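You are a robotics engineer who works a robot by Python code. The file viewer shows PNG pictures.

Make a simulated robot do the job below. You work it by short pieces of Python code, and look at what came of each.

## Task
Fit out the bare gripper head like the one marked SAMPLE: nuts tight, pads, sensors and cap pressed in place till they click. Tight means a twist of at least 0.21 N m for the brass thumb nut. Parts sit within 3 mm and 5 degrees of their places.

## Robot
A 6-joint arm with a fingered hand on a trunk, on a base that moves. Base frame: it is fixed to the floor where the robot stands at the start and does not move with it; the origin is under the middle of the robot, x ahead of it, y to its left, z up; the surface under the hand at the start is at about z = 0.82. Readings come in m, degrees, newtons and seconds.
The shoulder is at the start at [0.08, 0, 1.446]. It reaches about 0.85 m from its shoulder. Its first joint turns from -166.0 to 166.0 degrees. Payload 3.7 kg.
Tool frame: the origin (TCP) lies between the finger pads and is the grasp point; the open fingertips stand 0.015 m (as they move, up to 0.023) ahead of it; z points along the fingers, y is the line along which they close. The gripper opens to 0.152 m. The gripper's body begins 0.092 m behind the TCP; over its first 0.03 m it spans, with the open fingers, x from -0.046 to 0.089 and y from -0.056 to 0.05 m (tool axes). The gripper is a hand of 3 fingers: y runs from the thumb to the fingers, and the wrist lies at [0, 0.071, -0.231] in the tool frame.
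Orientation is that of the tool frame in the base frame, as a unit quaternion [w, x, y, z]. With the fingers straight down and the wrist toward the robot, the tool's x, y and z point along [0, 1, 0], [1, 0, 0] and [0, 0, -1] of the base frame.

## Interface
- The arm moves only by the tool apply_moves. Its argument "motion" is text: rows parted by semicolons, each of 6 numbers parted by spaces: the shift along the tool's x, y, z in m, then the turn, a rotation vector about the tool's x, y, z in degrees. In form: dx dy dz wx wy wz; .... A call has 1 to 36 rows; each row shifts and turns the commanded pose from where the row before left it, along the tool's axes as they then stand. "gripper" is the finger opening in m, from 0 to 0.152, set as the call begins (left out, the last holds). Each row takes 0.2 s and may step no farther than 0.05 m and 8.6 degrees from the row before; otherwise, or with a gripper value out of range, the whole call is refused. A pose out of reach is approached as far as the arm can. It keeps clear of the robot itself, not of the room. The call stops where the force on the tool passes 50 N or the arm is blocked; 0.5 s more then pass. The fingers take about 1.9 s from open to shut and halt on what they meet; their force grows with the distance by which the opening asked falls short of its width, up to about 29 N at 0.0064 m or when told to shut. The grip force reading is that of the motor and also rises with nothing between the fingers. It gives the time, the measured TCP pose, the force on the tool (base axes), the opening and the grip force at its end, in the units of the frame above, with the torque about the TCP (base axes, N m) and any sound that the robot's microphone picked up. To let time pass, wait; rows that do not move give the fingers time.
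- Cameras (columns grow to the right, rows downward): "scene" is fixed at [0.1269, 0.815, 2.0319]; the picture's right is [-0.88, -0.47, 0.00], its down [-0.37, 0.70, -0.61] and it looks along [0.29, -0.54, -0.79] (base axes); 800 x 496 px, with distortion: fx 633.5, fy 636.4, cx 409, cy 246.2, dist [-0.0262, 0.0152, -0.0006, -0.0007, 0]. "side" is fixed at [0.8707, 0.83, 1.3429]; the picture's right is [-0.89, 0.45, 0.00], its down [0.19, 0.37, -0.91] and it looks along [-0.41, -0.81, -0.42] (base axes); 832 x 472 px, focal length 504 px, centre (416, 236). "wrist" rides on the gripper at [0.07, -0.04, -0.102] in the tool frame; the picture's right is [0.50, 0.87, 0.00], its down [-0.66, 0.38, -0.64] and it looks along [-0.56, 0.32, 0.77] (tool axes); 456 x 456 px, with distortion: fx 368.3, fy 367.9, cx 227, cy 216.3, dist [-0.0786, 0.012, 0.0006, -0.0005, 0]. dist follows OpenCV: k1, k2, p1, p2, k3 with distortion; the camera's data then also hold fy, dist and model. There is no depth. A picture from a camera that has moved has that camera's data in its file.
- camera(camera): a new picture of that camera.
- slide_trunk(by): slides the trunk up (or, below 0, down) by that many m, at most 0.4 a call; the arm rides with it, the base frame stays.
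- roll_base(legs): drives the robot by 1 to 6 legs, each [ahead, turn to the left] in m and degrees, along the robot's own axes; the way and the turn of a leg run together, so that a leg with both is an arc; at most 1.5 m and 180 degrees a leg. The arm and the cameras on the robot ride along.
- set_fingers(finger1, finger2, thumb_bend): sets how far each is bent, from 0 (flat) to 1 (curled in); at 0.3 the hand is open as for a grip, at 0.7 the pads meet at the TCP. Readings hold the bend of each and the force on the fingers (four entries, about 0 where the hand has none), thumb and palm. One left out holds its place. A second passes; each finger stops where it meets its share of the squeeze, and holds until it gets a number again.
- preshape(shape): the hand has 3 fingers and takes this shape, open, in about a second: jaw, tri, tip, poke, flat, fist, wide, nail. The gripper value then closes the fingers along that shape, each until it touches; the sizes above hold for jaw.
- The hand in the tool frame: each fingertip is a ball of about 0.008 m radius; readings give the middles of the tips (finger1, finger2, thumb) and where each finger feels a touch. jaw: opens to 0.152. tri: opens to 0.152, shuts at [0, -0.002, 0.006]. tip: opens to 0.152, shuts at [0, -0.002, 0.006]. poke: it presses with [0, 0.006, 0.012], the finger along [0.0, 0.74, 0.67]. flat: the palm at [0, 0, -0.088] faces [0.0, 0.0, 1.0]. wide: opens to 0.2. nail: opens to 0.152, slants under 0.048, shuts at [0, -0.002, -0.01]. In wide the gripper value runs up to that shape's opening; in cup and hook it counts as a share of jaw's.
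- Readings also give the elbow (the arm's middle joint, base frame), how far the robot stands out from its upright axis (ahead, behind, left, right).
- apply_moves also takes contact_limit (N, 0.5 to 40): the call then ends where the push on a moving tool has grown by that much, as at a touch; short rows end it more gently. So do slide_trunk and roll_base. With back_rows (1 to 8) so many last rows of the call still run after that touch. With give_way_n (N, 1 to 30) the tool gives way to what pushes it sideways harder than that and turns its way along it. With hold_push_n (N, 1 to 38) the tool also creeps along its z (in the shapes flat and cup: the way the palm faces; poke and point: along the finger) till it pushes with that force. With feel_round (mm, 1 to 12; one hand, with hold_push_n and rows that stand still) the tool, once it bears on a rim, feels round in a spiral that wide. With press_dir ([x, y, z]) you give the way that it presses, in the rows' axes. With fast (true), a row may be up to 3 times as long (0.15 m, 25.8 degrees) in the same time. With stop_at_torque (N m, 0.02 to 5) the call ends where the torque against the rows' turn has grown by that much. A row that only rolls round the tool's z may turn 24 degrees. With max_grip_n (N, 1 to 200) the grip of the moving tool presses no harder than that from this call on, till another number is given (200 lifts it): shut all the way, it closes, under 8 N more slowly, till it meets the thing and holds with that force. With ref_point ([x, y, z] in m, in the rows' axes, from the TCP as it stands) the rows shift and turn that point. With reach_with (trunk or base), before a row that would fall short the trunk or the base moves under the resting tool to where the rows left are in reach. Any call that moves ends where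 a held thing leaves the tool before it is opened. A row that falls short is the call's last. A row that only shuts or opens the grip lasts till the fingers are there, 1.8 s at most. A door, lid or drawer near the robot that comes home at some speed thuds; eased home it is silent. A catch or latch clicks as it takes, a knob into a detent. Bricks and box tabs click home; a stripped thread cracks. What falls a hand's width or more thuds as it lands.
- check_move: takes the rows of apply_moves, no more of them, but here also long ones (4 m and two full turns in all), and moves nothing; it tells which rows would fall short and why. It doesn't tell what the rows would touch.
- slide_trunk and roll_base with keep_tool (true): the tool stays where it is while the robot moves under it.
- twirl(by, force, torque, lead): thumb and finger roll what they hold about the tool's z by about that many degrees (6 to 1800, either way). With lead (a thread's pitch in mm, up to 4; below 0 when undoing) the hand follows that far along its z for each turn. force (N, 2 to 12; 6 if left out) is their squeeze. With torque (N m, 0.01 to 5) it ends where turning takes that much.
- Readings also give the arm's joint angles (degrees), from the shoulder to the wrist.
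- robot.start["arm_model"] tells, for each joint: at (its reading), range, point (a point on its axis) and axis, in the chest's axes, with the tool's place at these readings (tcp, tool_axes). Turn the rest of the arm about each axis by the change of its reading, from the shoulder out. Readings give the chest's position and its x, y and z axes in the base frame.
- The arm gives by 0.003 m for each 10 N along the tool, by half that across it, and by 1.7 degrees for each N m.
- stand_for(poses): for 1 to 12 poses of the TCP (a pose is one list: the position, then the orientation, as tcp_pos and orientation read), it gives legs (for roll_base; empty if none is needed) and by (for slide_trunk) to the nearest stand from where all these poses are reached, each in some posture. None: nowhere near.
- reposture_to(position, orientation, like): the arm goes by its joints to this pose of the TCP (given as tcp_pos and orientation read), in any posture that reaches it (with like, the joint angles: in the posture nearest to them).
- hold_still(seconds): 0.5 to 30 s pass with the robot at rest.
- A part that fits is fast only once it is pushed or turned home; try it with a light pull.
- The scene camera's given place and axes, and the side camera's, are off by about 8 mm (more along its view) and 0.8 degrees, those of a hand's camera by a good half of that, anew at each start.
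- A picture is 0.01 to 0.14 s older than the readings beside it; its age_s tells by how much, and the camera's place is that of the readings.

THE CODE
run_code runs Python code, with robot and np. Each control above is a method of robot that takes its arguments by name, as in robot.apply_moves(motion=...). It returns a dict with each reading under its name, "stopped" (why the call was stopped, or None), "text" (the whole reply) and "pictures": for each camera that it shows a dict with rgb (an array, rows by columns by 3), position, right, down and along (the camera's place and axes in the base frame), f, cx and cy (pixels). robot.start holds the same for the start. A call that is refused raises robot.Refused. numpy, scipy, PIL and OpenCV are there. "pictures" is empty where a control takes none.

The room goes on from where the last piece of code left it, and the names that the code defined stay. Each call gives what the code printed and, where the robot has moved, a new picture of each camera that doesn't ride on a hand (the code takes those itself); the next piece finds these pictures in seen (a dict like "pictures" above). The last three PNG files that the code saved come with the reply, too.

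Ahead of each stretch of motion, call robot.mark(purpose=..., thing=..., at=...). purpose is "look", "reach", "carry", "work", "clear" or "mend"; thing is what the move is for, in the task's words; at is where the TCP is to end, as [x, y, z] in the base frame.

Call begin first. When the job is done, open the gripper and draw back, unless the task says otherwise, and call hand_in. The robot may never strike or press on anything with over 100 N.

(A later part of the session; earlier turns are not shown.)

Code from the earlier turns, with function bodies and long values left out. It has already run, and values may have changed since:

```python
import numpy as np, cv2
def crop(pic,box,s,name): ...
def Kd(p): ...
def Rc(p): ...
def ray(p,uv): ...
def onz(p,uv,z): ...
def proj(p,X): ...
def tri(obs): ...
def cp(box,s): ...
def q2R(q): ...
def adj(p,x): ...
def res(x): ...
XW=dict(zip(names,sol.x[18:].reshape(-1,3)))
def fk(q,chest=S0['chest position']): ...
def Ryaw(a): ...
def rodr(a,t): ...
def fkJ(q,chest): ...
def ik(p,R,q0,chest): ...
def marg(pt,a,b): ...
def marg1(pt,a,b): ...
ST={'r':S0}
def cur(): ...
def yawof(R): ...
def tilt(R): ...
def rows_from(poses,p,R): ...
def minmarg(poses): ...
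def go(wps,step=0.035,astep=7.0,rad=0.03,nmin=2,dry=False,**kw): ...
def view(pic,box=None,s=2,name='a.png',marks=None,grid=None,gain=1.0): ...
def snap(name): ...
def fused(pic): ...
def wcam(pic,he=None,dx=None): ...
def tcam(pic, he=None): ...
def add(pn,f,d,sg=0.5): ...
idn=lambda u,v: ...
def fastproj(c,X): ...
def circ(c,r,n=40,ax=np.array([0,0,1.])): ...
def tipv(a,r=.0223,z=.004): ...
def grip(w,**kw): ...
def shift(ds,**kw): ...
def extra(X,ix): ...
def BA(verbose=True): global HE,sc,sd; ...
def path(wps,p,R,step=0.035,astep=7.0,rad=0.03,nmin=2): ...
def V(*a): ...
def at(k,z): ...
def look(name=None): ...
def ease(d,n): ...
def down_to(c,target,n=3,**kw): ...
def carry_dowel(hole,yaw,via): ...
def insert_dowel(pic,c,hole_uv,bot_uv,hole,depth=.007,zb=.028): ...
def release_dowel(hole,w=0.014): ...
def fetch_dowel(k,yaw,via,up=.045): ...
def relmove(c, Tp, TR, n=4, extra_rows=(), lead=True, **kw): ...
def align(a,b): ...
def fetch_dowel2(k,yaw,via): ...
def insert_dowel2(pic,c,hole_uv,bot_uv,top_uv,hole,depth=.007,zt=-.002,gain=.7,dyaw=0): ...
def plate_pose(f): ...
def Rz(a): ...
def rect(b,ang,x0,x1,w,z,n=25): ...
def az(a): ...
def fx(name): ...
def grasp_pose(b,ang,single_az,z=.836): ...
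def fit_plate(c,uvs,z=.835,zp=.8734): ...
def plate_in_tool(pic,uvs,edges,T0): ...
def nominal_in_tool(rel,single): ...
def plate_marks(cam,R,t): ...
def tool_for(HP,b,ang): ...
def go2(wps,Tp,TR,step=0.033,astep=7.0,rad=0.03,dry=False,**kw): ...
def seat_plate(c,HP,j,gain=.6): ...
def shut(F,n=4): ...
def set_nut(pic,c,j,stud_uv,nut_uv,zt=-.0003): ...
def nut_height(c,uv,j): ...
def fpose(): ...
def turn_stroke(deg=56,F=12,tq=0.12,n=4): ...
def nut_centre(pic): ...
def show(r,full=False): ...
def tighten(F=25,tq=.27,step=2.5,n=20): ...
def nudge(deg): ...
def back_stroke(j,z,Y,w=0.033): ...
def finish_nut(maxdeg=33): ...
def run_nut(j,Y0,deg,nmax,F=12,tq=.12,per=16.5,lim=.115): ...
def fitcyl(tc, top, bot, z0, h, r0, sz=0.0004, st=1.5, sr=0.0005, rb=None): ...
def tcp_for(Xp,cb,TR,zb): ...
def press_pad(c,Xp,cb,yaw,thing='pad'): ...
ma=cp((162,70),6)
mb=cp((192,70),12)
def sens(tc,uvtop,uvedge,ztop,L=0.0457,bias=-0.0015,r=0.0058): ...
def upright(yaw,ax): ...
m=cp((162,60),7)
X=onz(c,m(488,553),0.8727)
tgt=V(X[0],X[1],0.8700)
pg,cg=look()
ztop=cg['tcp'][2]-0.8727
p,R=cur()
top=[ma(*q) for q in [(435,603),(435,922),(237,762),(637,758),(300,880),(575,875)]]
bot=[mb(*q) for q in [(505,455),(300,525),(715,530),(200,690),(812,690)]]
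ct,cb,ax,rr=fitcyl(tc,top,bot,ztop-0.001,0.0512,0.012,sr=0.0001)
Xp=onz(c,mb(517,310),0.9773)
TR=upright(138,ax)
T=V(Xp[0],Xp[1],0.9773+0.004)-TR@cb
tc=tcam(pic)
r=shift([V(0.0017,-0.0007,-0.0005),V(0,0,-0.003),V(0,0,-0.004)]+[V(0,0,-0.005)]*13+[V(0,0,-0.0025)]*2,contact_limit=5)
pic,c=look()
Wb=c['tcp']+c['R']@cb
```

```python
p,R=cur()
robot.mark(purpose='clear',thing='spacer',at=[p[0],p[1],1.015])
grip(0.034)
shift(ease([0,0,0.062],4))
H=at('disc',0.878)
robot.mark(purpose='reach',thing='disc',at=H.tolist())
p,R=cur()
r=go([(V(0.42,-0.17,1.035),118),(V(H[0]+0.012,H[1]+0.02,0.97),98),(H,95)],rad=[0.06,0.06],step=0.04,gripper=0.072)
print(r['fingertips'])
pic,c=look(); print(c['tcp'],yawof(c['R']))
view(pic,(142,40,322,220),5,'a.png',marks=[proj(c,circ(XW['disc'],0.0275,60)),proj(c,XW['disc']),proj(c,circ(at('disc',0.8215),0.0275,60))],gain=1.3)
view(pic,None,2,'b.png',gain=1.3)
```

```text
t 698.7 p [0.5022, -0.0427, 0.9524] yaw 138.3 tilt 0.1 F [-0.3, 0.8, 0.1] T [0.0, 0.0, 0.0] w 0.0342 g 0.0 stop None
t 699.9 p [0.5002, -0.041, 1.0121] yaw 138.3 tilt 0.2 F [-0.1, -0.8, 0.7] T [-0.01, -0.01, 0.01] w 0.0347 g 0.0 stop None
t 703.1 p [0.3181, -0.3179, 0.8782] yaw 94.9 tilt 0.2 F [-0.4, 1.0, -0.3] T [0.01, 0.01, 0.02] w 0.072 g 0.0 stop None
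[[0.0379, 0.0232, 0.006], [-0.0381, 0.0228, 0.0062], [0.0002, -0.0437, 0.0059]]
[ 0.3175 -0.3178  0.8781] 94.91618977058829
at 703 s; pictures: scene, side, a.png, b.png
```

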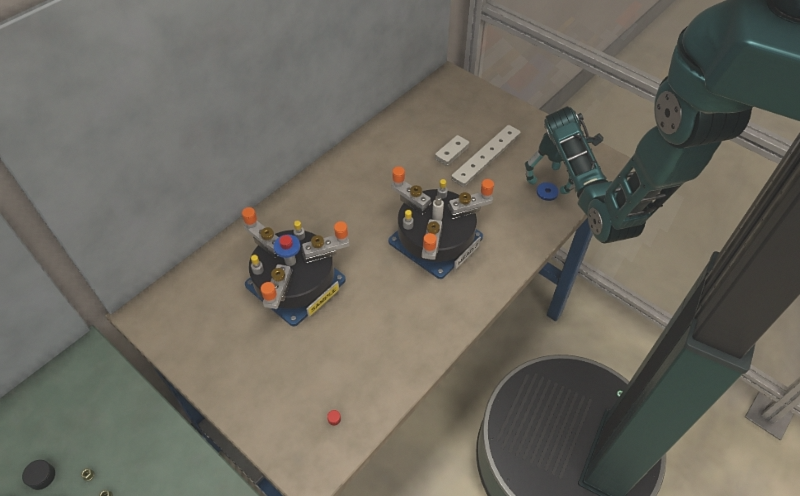

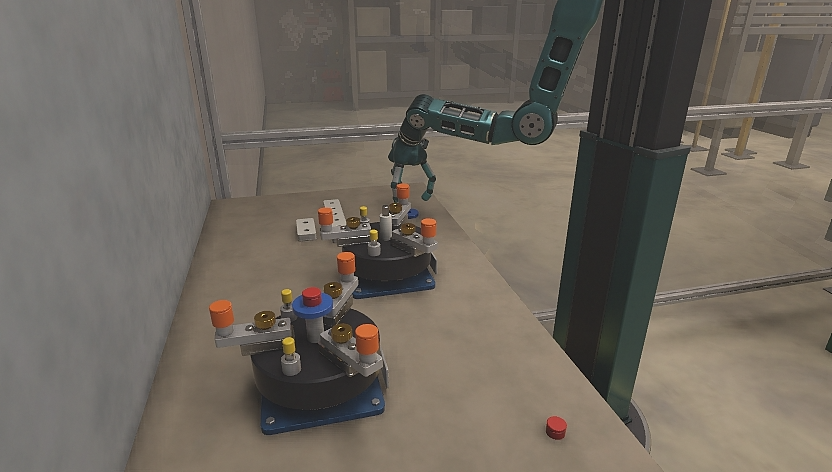

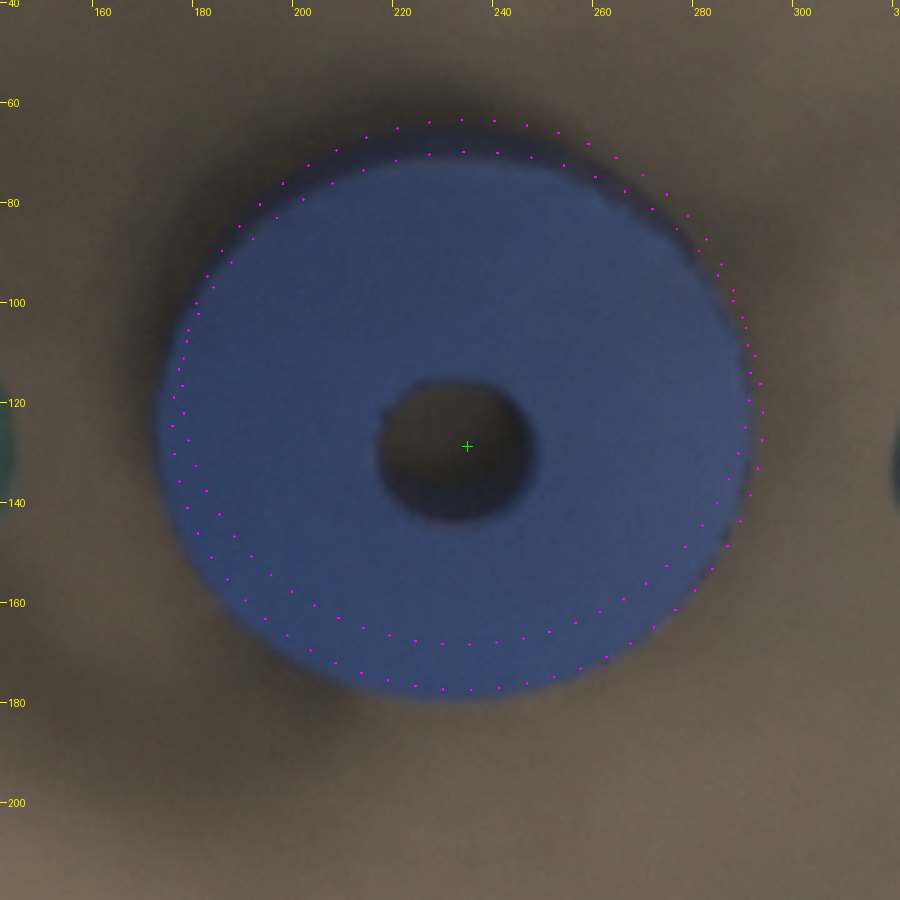

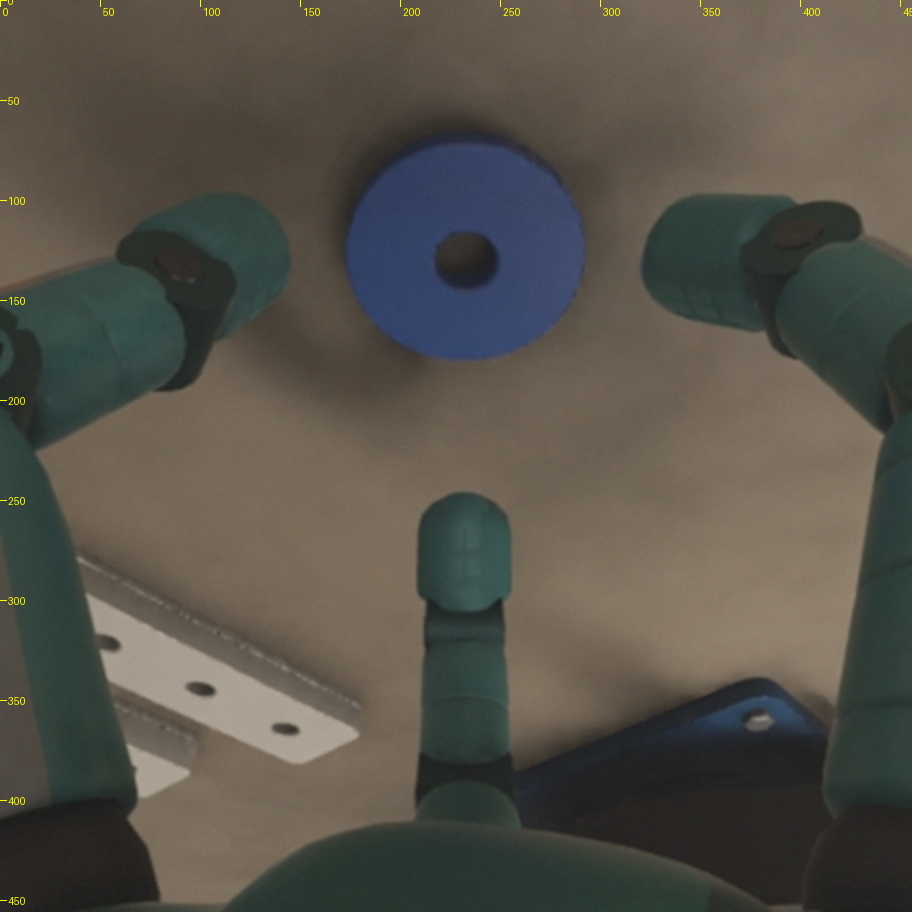

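```python
m=cp((142,40),5)
X=onz(c,m(457,450),0.830); print(X)
tgt=V(X[0],X[1],0.8400)
robot.mark(purpose='reach',thing='disc',at=[X[0],X[1],0.8358])
down_to(c,tgt,4)
c1=fpose(); e=tgt-c1['tcp']; print(c1['tcp'],e)
r=shift([V(e[0],e[1],-0.0012)]+[V(0,0,-0.0012)]*6,contact_limit=2)
print(fpose()['tcp'],r['finger forces'],r['touch'],r['fingertips'])
```

```text
[ 0.3168 -0.3173  0.83  ]
t 704.3 p [0.3155, -0.3176, 0.8394] yaw 95.0 tilt 0.2 F [-1.2, -0.6, 0.3] T [-0.01, -0.01, 0.02] w 0.072 g 0.0 stop None
[ 0.3163 -0.317   0.8398] [ 0.0005 -0.0003  0.0002]
t 706.1 p [0.3166, -0.3172, 0.8365] yaw 95.0 tilt 0.1 F [-0.2, -1.1, 0.9] T [0.02, -0.01, -0.01] w 0.0724 g 0.1 stop stopped in row 6: the force on the tool changed by as much as was asked; the commanded pose now lies on the row's line, as far along as the tool got
Traceback (most recent call last):
  File "code136", line 8, in <module>
    print(fpose()['tcp'],r['finger forces'],r['touch'],r['fingertips'])
                                            ~^^^^^^^^^
KeyError: 'touch'
at 706 s; pictures: scene, side
```

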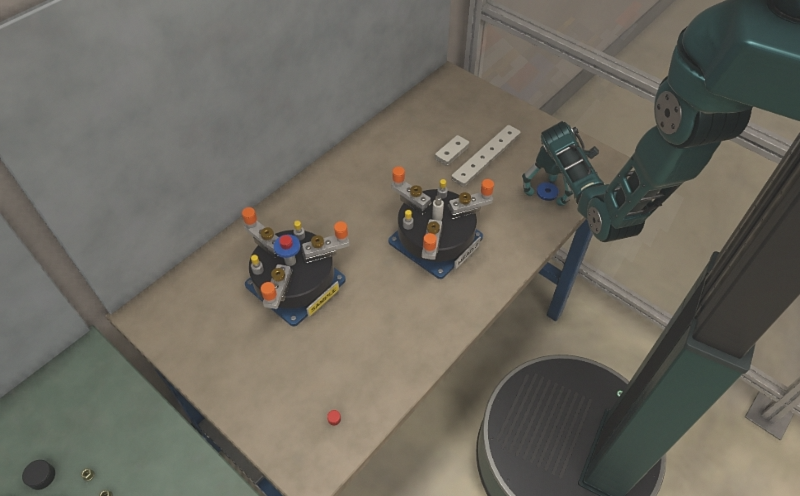

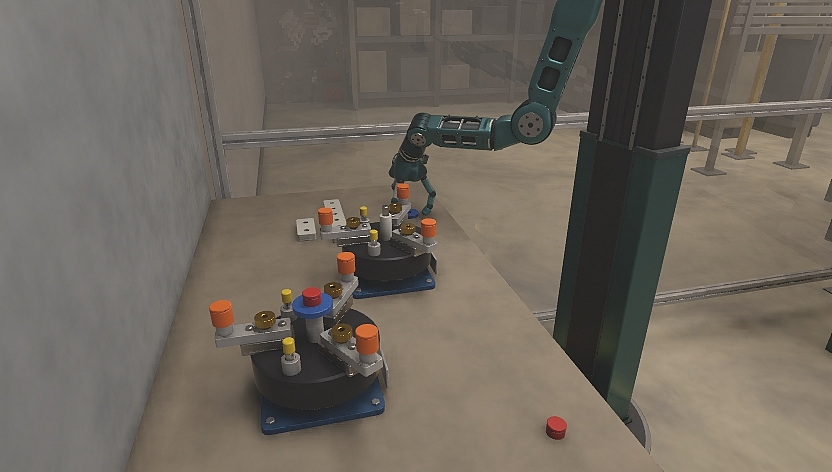

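```python
print(fpose()['tcp'],r['finger forces'],r['fingertips'])
r=shut(10,6); print(r.get('touch'))
pg,cg=look(); print(cg['tcp']); ztop=cg['tcp'][2]-0.830
view(pg,(122,80,342,300),4,'a.png',marks=[proj(tcam(pg),circ(V(0,0,ztop),0.0277,60))],gain=1.5)
```

```text
[ 0.3166 -0.3178  0.8357] [0.0, 0.2, 0.1, 0.0, 0.0, 0.0] [[0.0379, 0.0232, 0.006], [-0.0381, 0.0228, 0.0062], [0.0002, -0.0437, 0.0059]]
t 708.4 p [0.3165, -0.3171, 0.8363] yaw 95.0 tilt 0.1 F [0.2, 0.4, 0.5] T [-0.03, -0.03, -0.02] w 0.0522 g 10.1 stop None
[[0.0296, 0.017, 0.006], [-0.0298, 0.0169, 0.007], [-0.0001, -0.0334, 0.0064]] [7.8, 7.6, 0.0, 0.1, 8.4, 0.0]
[[0.0248, 0.0146, 0.006], [-0.0246, 0.0133, 0.0059], [0.0003, -0.0273, 0.0058]]
[ 0.3165 -0.3176  0.8356]
at 708 s; pictures: scene, side, a.png
```

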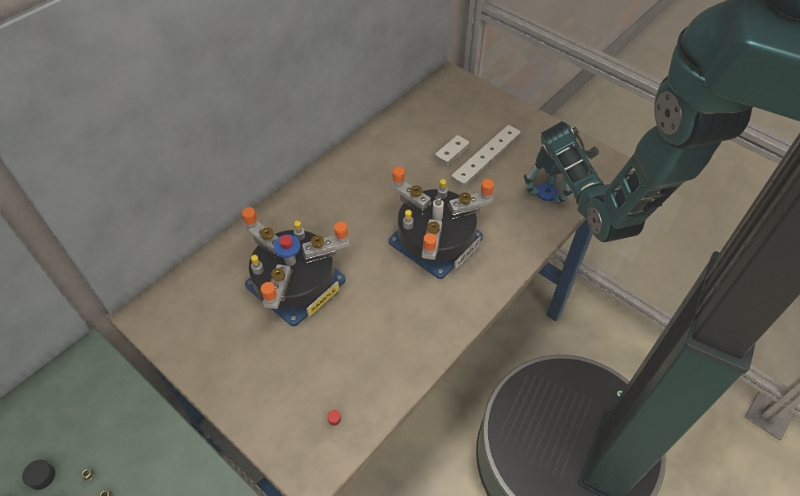

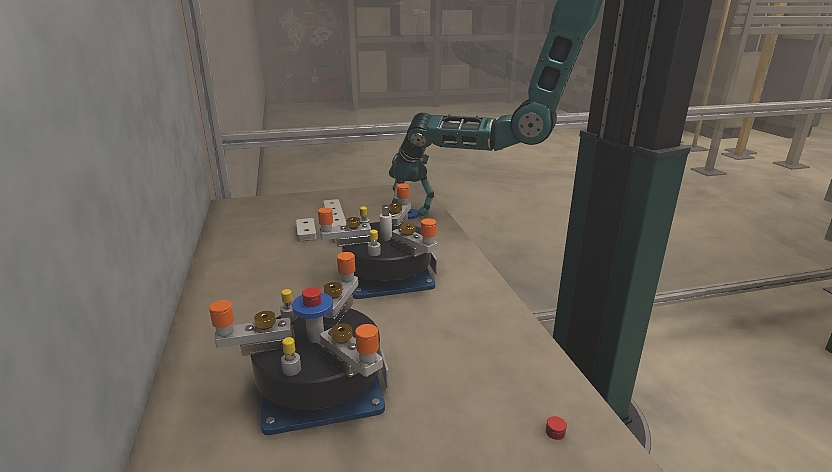

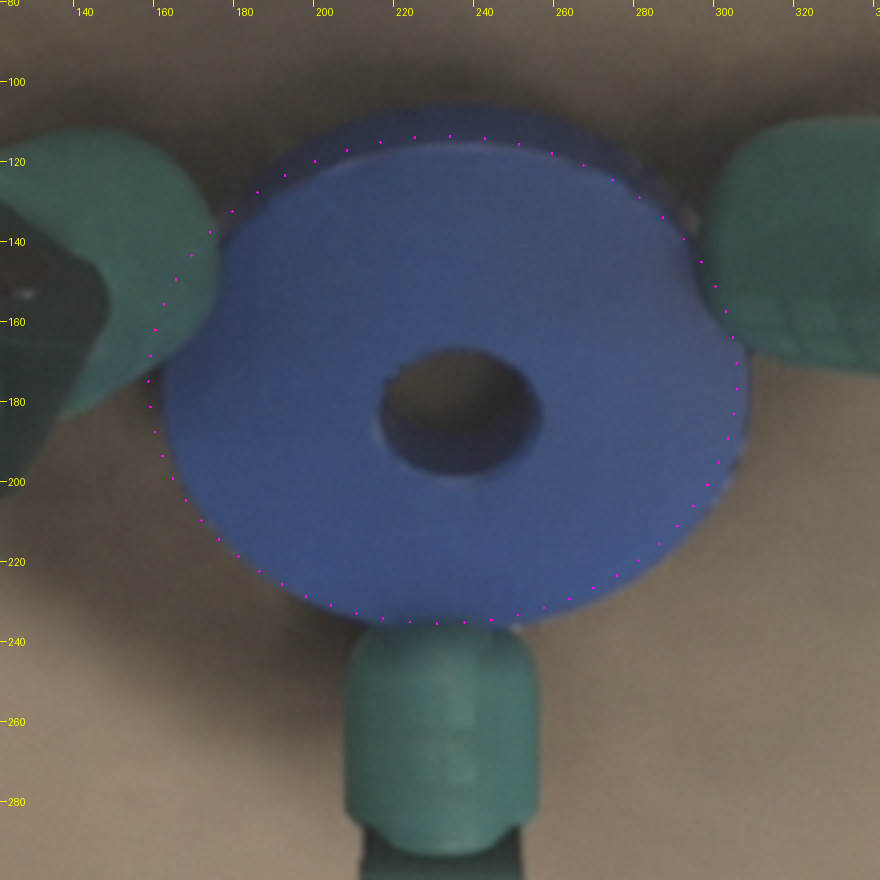

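```python
T=V(0.5002,-0.0402,1.000)-Ryaw(138)@V(0,0.0012,0)
robot.mark(purpose='carry',thing='disc',at=T.tolist())
r=shift([V(0,0,0.003),V(0,0,0.006),V(0,0,0.006)]); print(r['fingertips'],r.get('touch'))
p2,c2=look()
dif=np.abs(p2['rgb'][150:215,200:270].astype(float)-pg['rgb'][150:215,200:270]).mean(); print('dif',dif)
assert r['finger_force']>7 and r['width']>0.049
p,R=cur()
r=go([(V(p[0]+0.005,p[1]+0.005,0.96),98),(V(0.39,-0.20,1.03),114),(V(T[0]-0.01,T[1]-0.012,1.03),136),(T,138)],rad=[0.06,0.06,0.02],step=0.035)
print(r['fingertips'],r.get('touch'))
pic,c=look(); print(c['tcp'],yawof(c['R']),tilt(c['R']))
tc=tcam(pic)
view(pic,(142,80,322,260),5,'a.png',marks=[proj(c,circ(V(0.5002,-0.0407,0.9773),0.007,30)),proj(tc,circ(V(0,0,ztop),0.0277,60))],gain=1.5)
view(pic,(202,140,272,210),13,'b.png',marks=[proj(c,circ(V(0.5002,-0.0407,0.9773),0.007,30))],gain=1.8)
```

```text
t 709.3 p [0.3172, -0.3164, 0.8499] yaw 95.0 tilt 0.2 F [0.6, 0.2, -1.3] T [-0.01, 0.0, -0.02] w 0.0522 g 9.9 stop None
[[0.0296, 0.017, 0.006], [-0.0298, 0.0169, 0.007], [-0.0001, -0.0334, 0.0064]] [[0.0249, 0.0144, 0.0064], [-0.0245, 0.0133, 0.0075], [-0.0003, -0.0271, 0.0073]]
dif 4.714798534798534
t 713.1 p [0.5001, -0.0399, 0.9997] yaw 137.9 tilt 0.2 F [-0.1, 0.5, 0.5] T [0.03, -0.04, 0.05] w 0.0514 g 10.3 stop None
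[[0.0296, 0.017, 0.006], [-0.0298, 0.0169, 0.007], [-0.0001, -0.0321, 0.0066]] [[0.0254, 0.0138, 0.007], [-0.0248, 0.0145, 0.0063], [0.0, -0.0273, 0.0072]]
[ 0.4997 -0.0402  0.9999] 137.88327112421823 0.2143350636340671
at 713 s; pictures: scene, side, a.png, b.png
```

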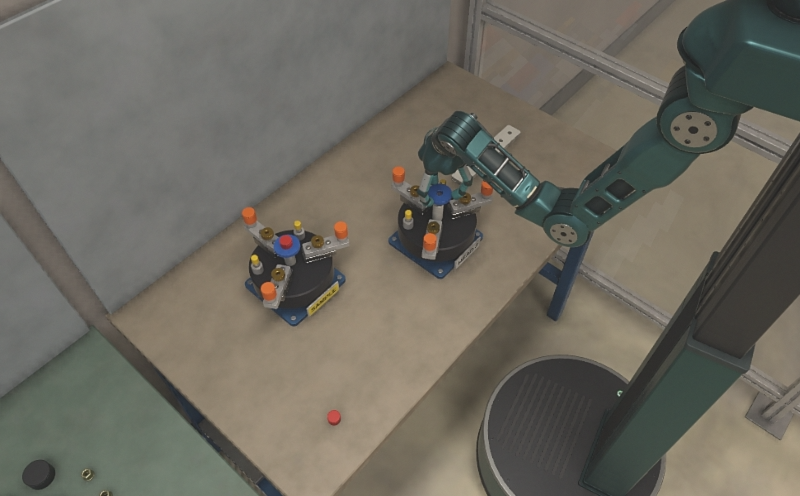

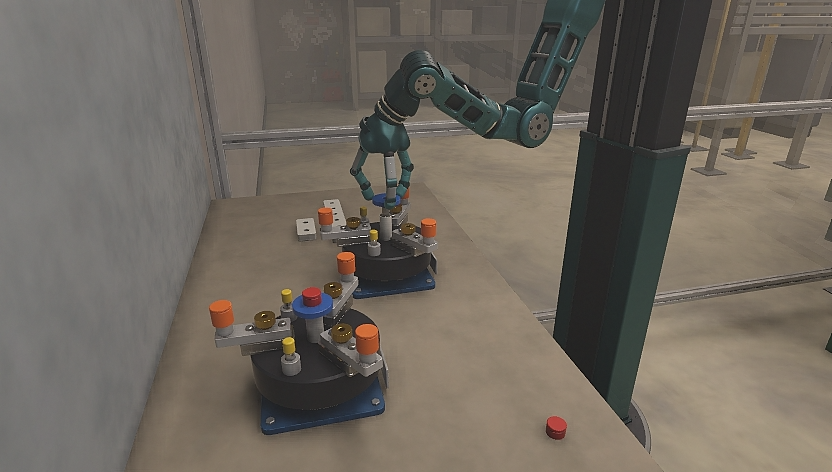

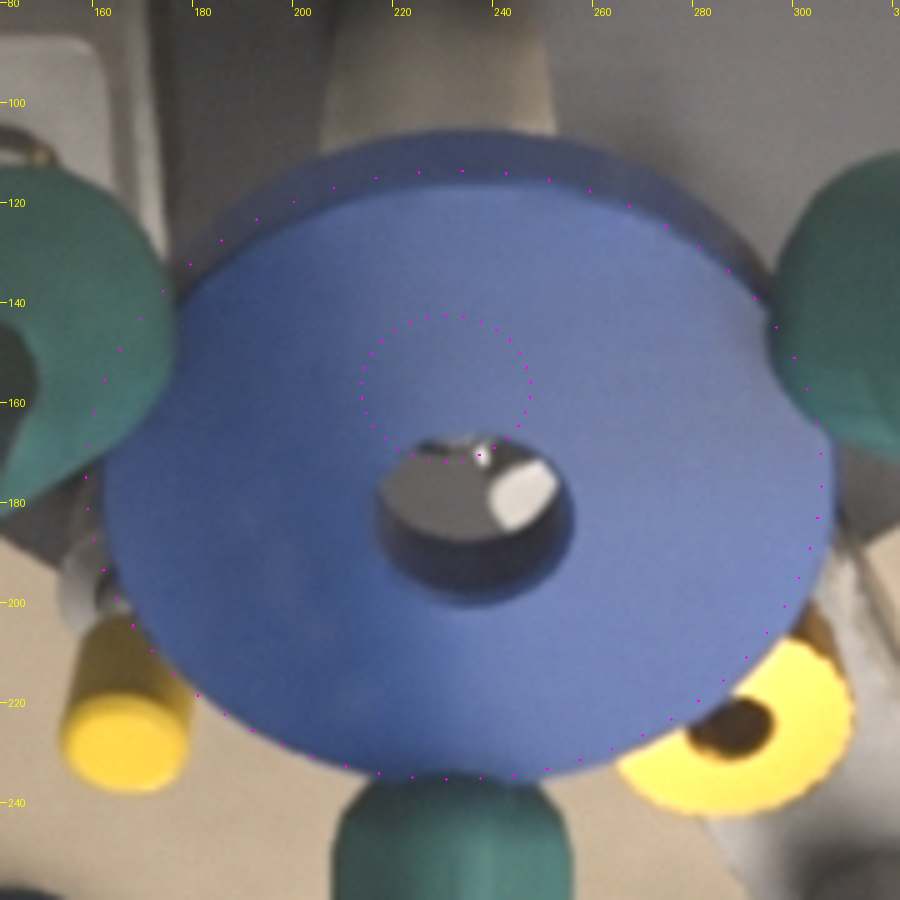

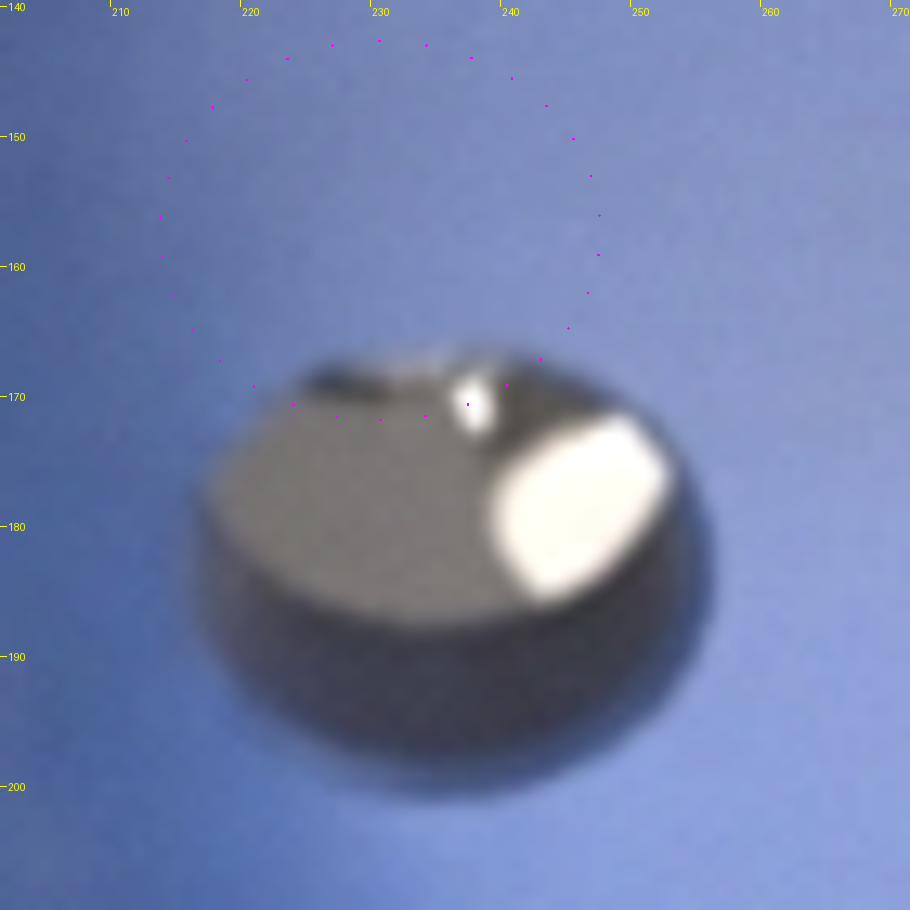

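```python
hb=onz(tc,(236.4,183.9),0.0056); print(hb)
Wh=c['tcp']+c['R']@V(hb[0],hb[1],0.0140); print('hole',Wh)
Xp=V(0.5002,-0.0404,0.9773)
view(pic,(182,50,282,130),9,'a.png',marks=[proj(c,circ(V(Xp[0],Xp[1],z),0.012,60)) for z in (0.9055,0.925,0.945)],gain=1.8)
s=fx('side'); uv=proj(s,Xp)[0]
view(s,(uv[0]-25,uv[1]-25,uv[0]+25,uv[1]+35),15,'b.png',marks=[proj(s,circ(Wh,0.0277,40)),proj(s,circ(V(Xp[0],Xp[1],0.9564),0.012,24))],gain=1.3)
```

```text
[0.0001 0.0017 0.0056]
hole [ 0.4984 -0.0391  0.9859]
at 713 s; pictures: a.png, b.png
```

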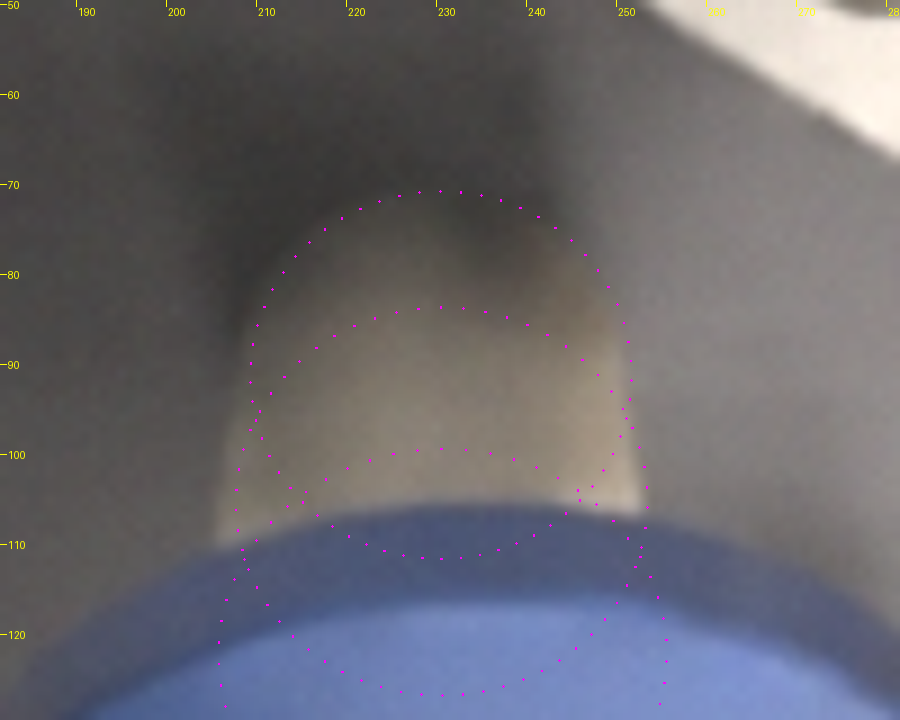

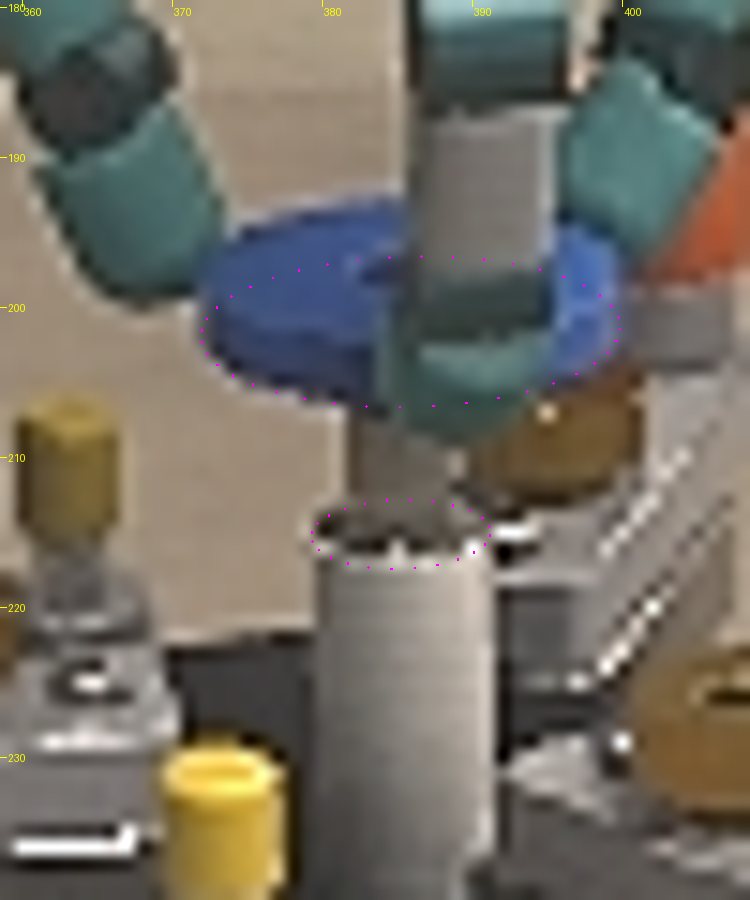

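```python
e=V(0.5004,-0.0402,0)-V(Wh[0],Wh[1],0); print(e)
robot.mark(purpose='carry',thing='disc',at=[c['tcp'][0]+e[0],c['tcp'][1]+e[1],0.9705])
r=shift([V(e[0],e[1],-0.002)]+[V(0,0,-0.003)]*3+[V(0,0,-0.004)]*4+[V(0,0,-0.0022)]*2,contact_limit=3.5)
pic,c=look(); print(c['tcp'],c['tcp']+c['R']@V(hb[0],hb[1],0.0140),r['finger forces'])
view(pic,(142,80,322,260),5,'a.png',marks=[proj(tc,circ(hb,0.0277,60))],gain=1.5)
```

```text
[ 0.002  -0.0011  0.    ]
t 714.8 p [0.5019, -0.0411, 0.9888] yaw 137.9 tilt 0.2 F [-1.5, 0.6, -0.1] T [0.0, 0.03, 0.0] w 0.0513 g 10.3 stop stopped in row 6: the force on the tool changed by as much as was asked; the commanded pose now lies on the row's line, as far along as the tool got
[ 0.5023 -0.0411  0.9889] [ 0.501  -0.04    0.9749] [8.5, 8.3, 0.1, 0.0, 7.8, 0.0]
at 715 s; pictures: scene, side, a.png
```

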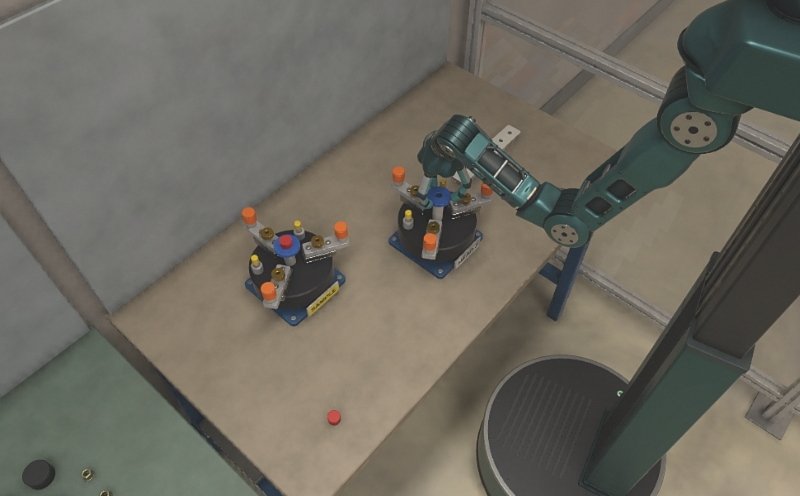

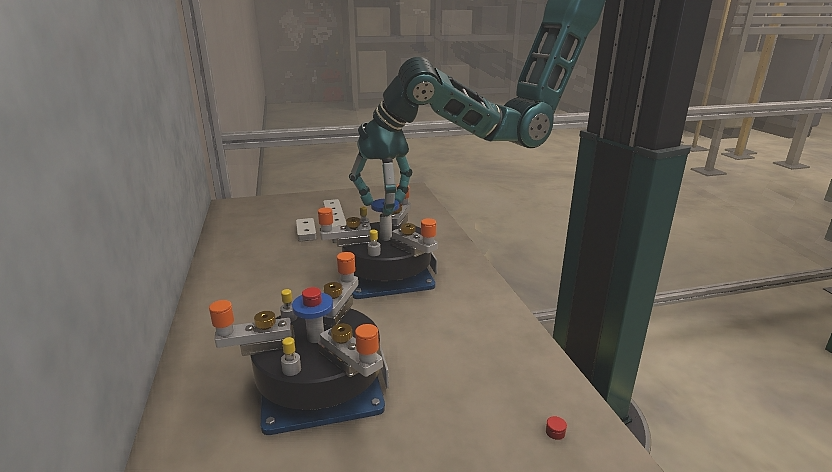

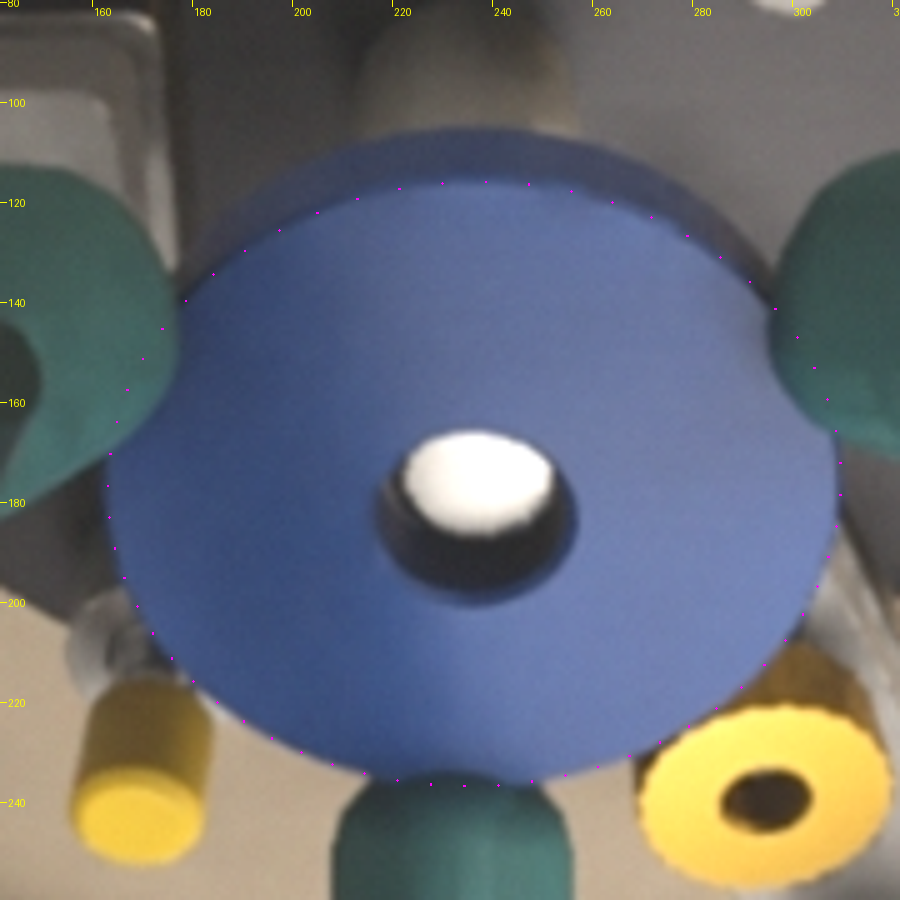

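```python
r=shift([V(-0.0008,0.0003,0.0)]+[V(0,0,-0.003)]*2+[V(0,0,-0.004)]*2+[V(0,0,-0.003)]*2,contact_limit=4)
pic,c=look(); print(c['tcp'],c['tcp']+c['R']@V(hb[0],hb[1],0.0140),r['finger forces'])
view(pic,(142,80,322,260),5,'a.png',marks=[proj(tc,circ(hb,0.0277,60))],gain=1.5)
```

```text
t 716.5 p [0.5017, -0.0419, 0.9712] yaw 137.8 tilt 0.4 F [-1.6, -1.4, 2.9] T [-0.01, 0.03, -0.04] w 0.0513 g 9.8 stop None
[ 0.5022 -0.0417  0.9711] [ 0.5009 -0.0406  0.9571] [9.4, 8.4, 0.1, 0.0, 9.2, 0.0]
at 717 s; pictures: scene, side, a.png
```

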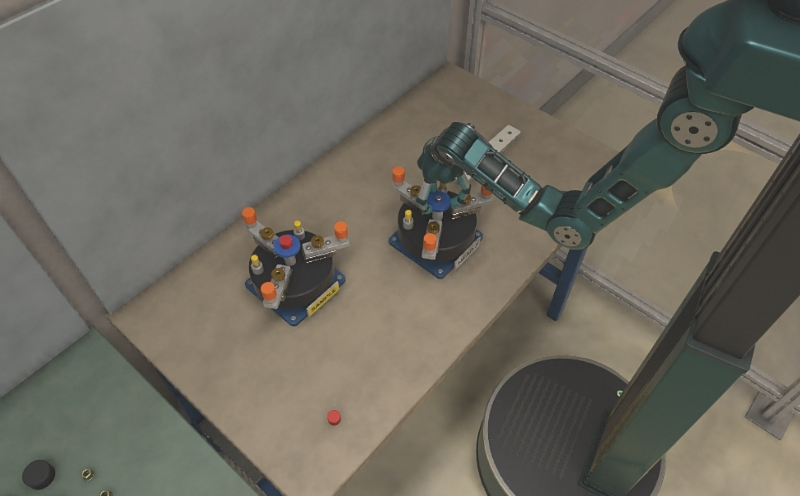

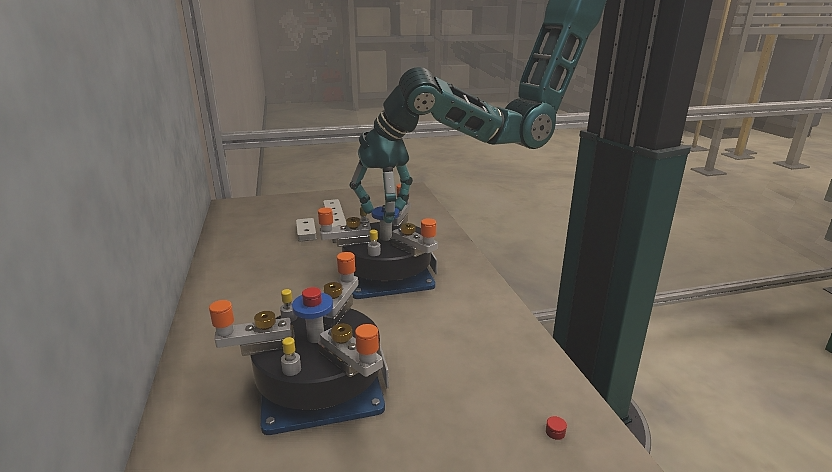

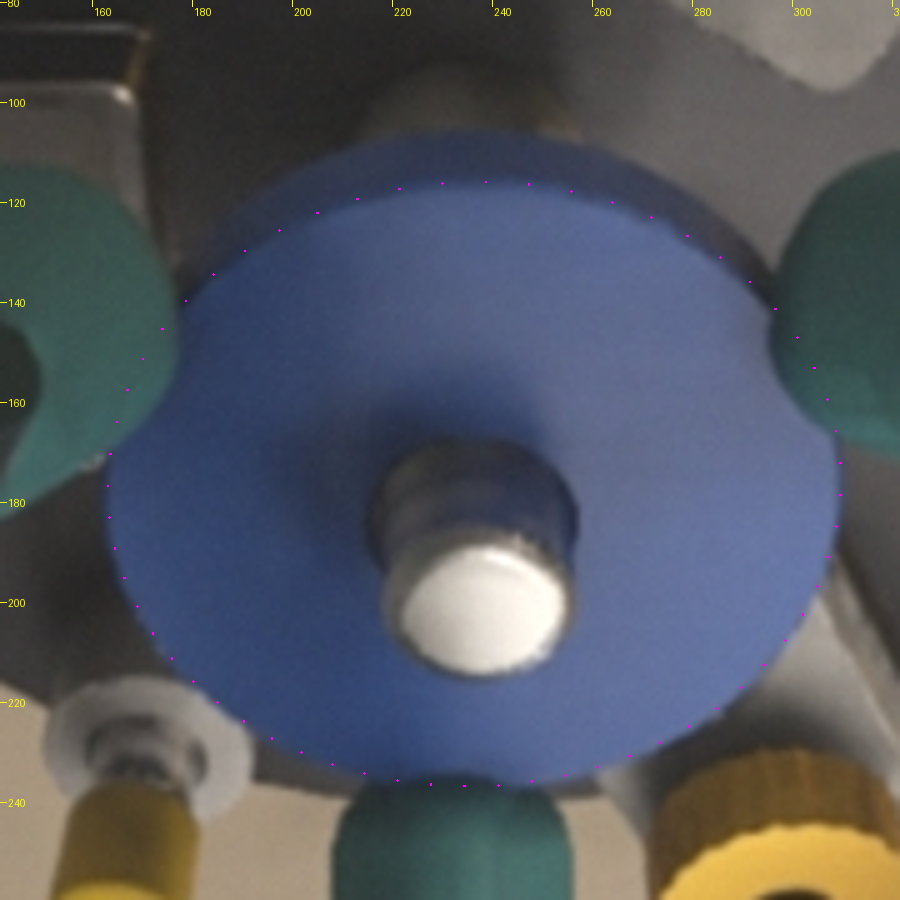

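```python
for ch in [1.26,1.28,1.30,1.32]:
    print(ch,[(y,round(marg1(at('cap',0.838),y,[0,0,ch]))) for y in [170,180,190,195,200,205,210,220]])
p,R=cur()
robot.mark(purpose='clear',thing='disc',at=[p[0],p[1],1.02])
grip(0.066)
shift(ease([0,0,0.05],3))
H=at('cap',1.04)
go([(V(0.50,0.10,1.05),160),(H,195)],rad=[0.08],step=0.04,dry=True)
```

```text
1.26 [(170, 6), (180, 18), (190, 25), (195, 28), (200, 28), (205, 22), (210, 16), (220, 4)]
1.28 [(170, -99), (180, 11), (190, 20), (195, 23), (200, 25), (205, 24), (210, 18), (220, 5)]
1.3 [(170, -99), (180, -8), (190, 12), (195, 16), (200, 19), (205, 22), (210, 19), (220, 5)]
1.32 [(170, -99), (180, -99), (190, -5), (195, 6), (200, 11), (205, 14), (210, 17), (220, 6)]
t 717.7 p [0.5012, -0.0415, 0.9683] yaw 137.9 tilt 0.2 F [0.1, -0.5, -0.1] T [-0.01, -0.03, 0.01] w 0.0656 g 0.0 stop None
t 718.8 p [0.5013, -0.0429, 1.0185] yaw 137.9 tilt 0.2 F [-1.3, 0.3, -0.6] T [0.03, 0.0, 0.0] w 0.0656 g 0.0 stop None
margins [22, 21, 20, 19, 18, 18, 19, 20, 21, 23, 26, 28, 29, 30, 31, 32, 32]
every row is in reach
fingertips at the last pose, as now bent (base frame): [[0.465, 0.421, 1.035], [0.445, 0.49, 1.035], [0.514, 0.471, 1.035]]
at 719 s; pictures: scene, side
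```

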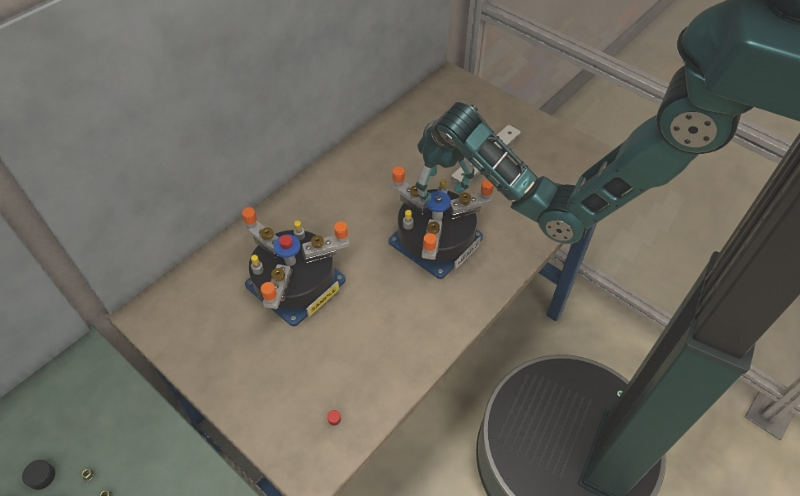

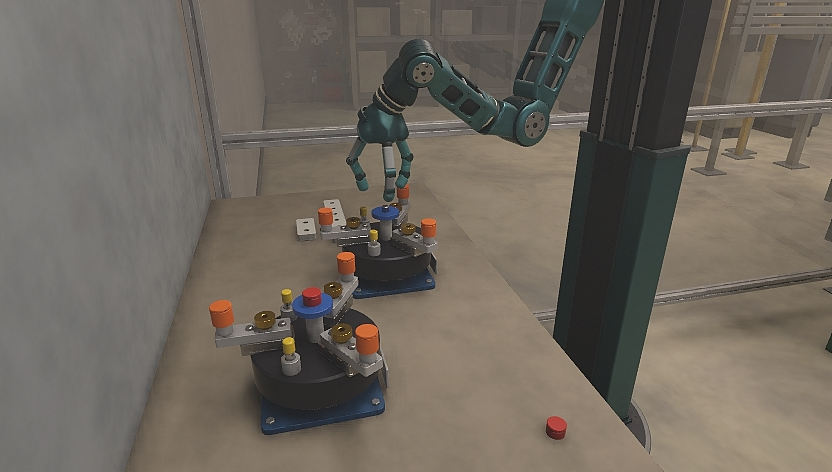

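```python
H=at('cap',0.880)
robot.mark(purpose='reach',thing='cap',at=H.tolist())
go([(V(0.495,0.08,1.04),157),(H+V(0,0,0.145),200)],rad=[0.08],step=0.04,gripper=0.044)
show(robot.slide_trunk(by=-0.145)); print(ST['r']['chest position'])
pic,c=look(); print(c['tcp'],yawof(c['R']))
view(pic,(162,70,302,210),7,'a.png',marks=[proj(c,circ(XW['cap'],0.013)),proj(c,XW['cap']),proj(c,circ(at('cap',0.8215),0.013))],gain=1.3)
```

```text
t 722.7 p [0.4742, 0.4605, 1.0233] yaw 200.0 tilt 0.3 F [0.0, 0.4, 0.8] T [-0.01, -0.05, 0.0] w 0.044 g 0.0 stop None
t 724.9 p [0.4736, 0.4608, 0.88] yaw 200.0 tilt 0.3 F [-0.3, 0.0, 0.5] T [0.0, 0.02, -0.02] w 0.044 g 0.0 stop None
[-0.0, 0.0013, 1.2994]
[0.4733 0.4618 0.8809] 199.96907270501634
at 725 s; pictures: scene, side, a.png
```

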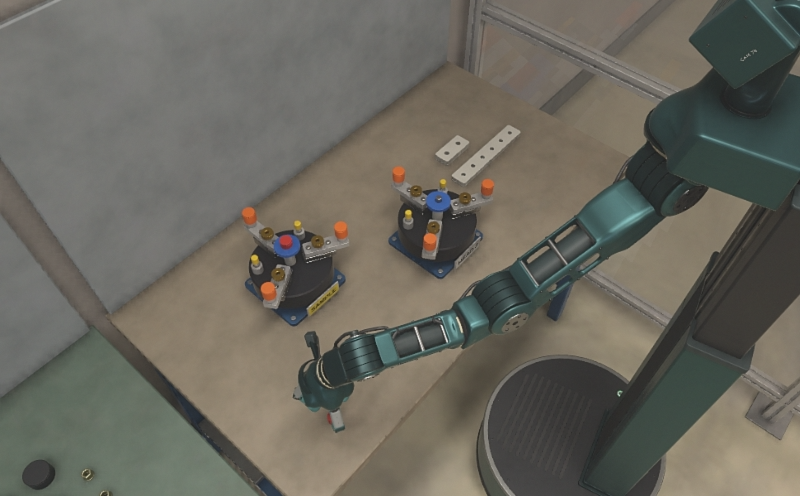

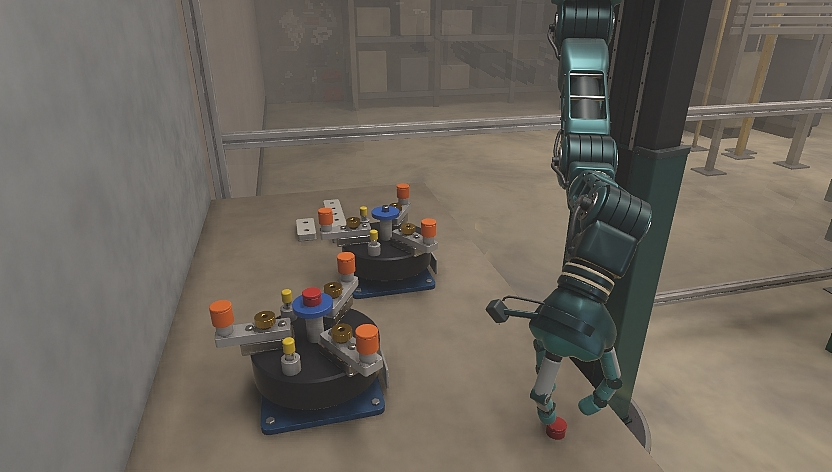

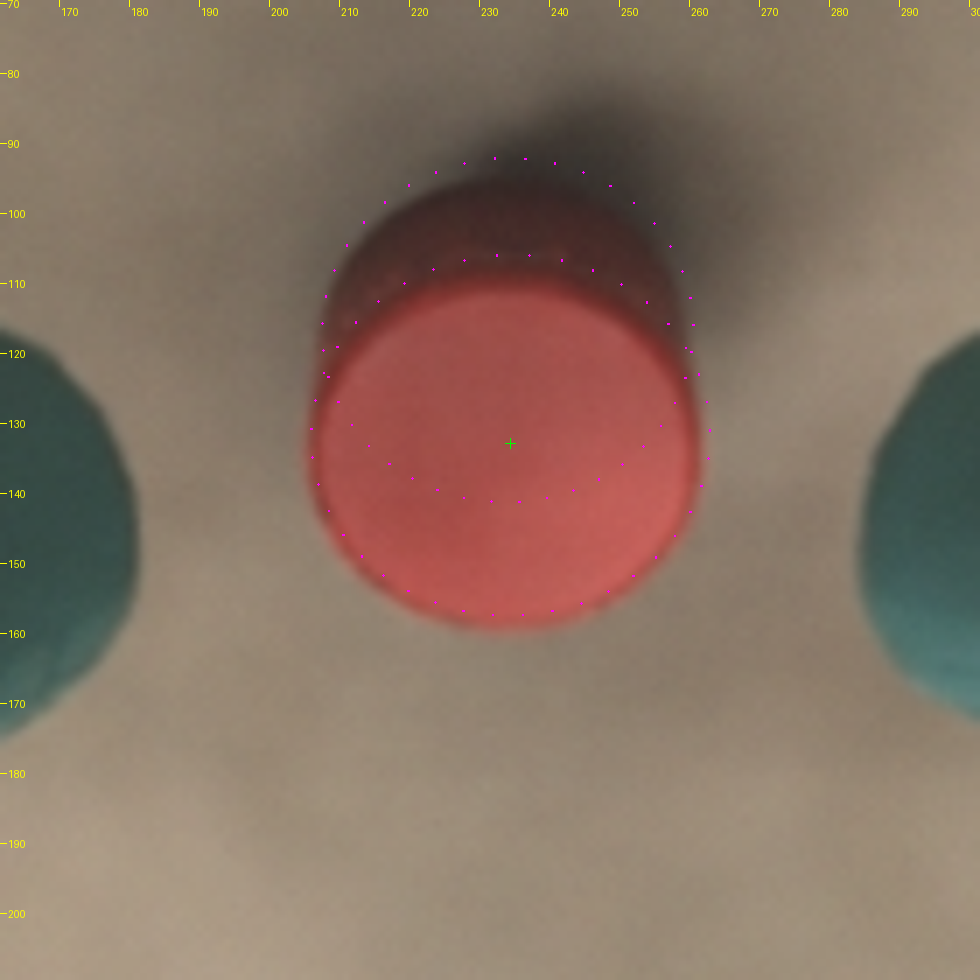

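```python
m=cp((162,70),7)
X=onz(c,m(505,458),0.8375); print(X)
tgt=V(X[0],X[1],0.8397)
robot.mark(purpose='reach',thing='cap',at=tgt.tolist())
down_to(c,tgt,4)
r=shut(29,4); print(r.get('touch'))
pg,cg=look(); print(cg['tcp']); ztop=cg['tcp'][2]-0.8375
view(pg,(162,100,302,240),7,'a.png',marks=[proj(tcam(pg),circ(V(0,0,ztop),0.013)),proj(tcam(pg),circ(V(0,0,ztop+0.016),0.013))],gain=1.4)
```

```text
[0.4728 0.461  0.8375]
t 726.1 p [0.4723, 0.4587, 0.8383] yaw 200.0 tilt 0.3 F [0.5, 0.2, -0.3] T [-0.03, 0.02, 0.03] w 0.044 g 0.0 stop None
t 727.8 p [0.4722, 0.4587, 0.8383] yaw 200.0 tilt 0.3 F [1.0, 0.1, -0.6] T [0.01, 0.01, 0.0] w 0.0212 g 29.2 stop None
[[0.0153, 0.0086, 0.0058], [-0.0151, 0.0087, 0.006], [0.0003, -0.0181, 0.0051]] [28.2, 27.0, 0.0, 0.1, 28.3, 0.0]
[[0.0117, 0.0058, 0.0057], [-0.0111, 0.0055, 0.0065], [0.0, -0.0135, 0.0057]]
[0.4723 0.46   0.8388]
at 728 s; pictures: scene, side, a.png
```

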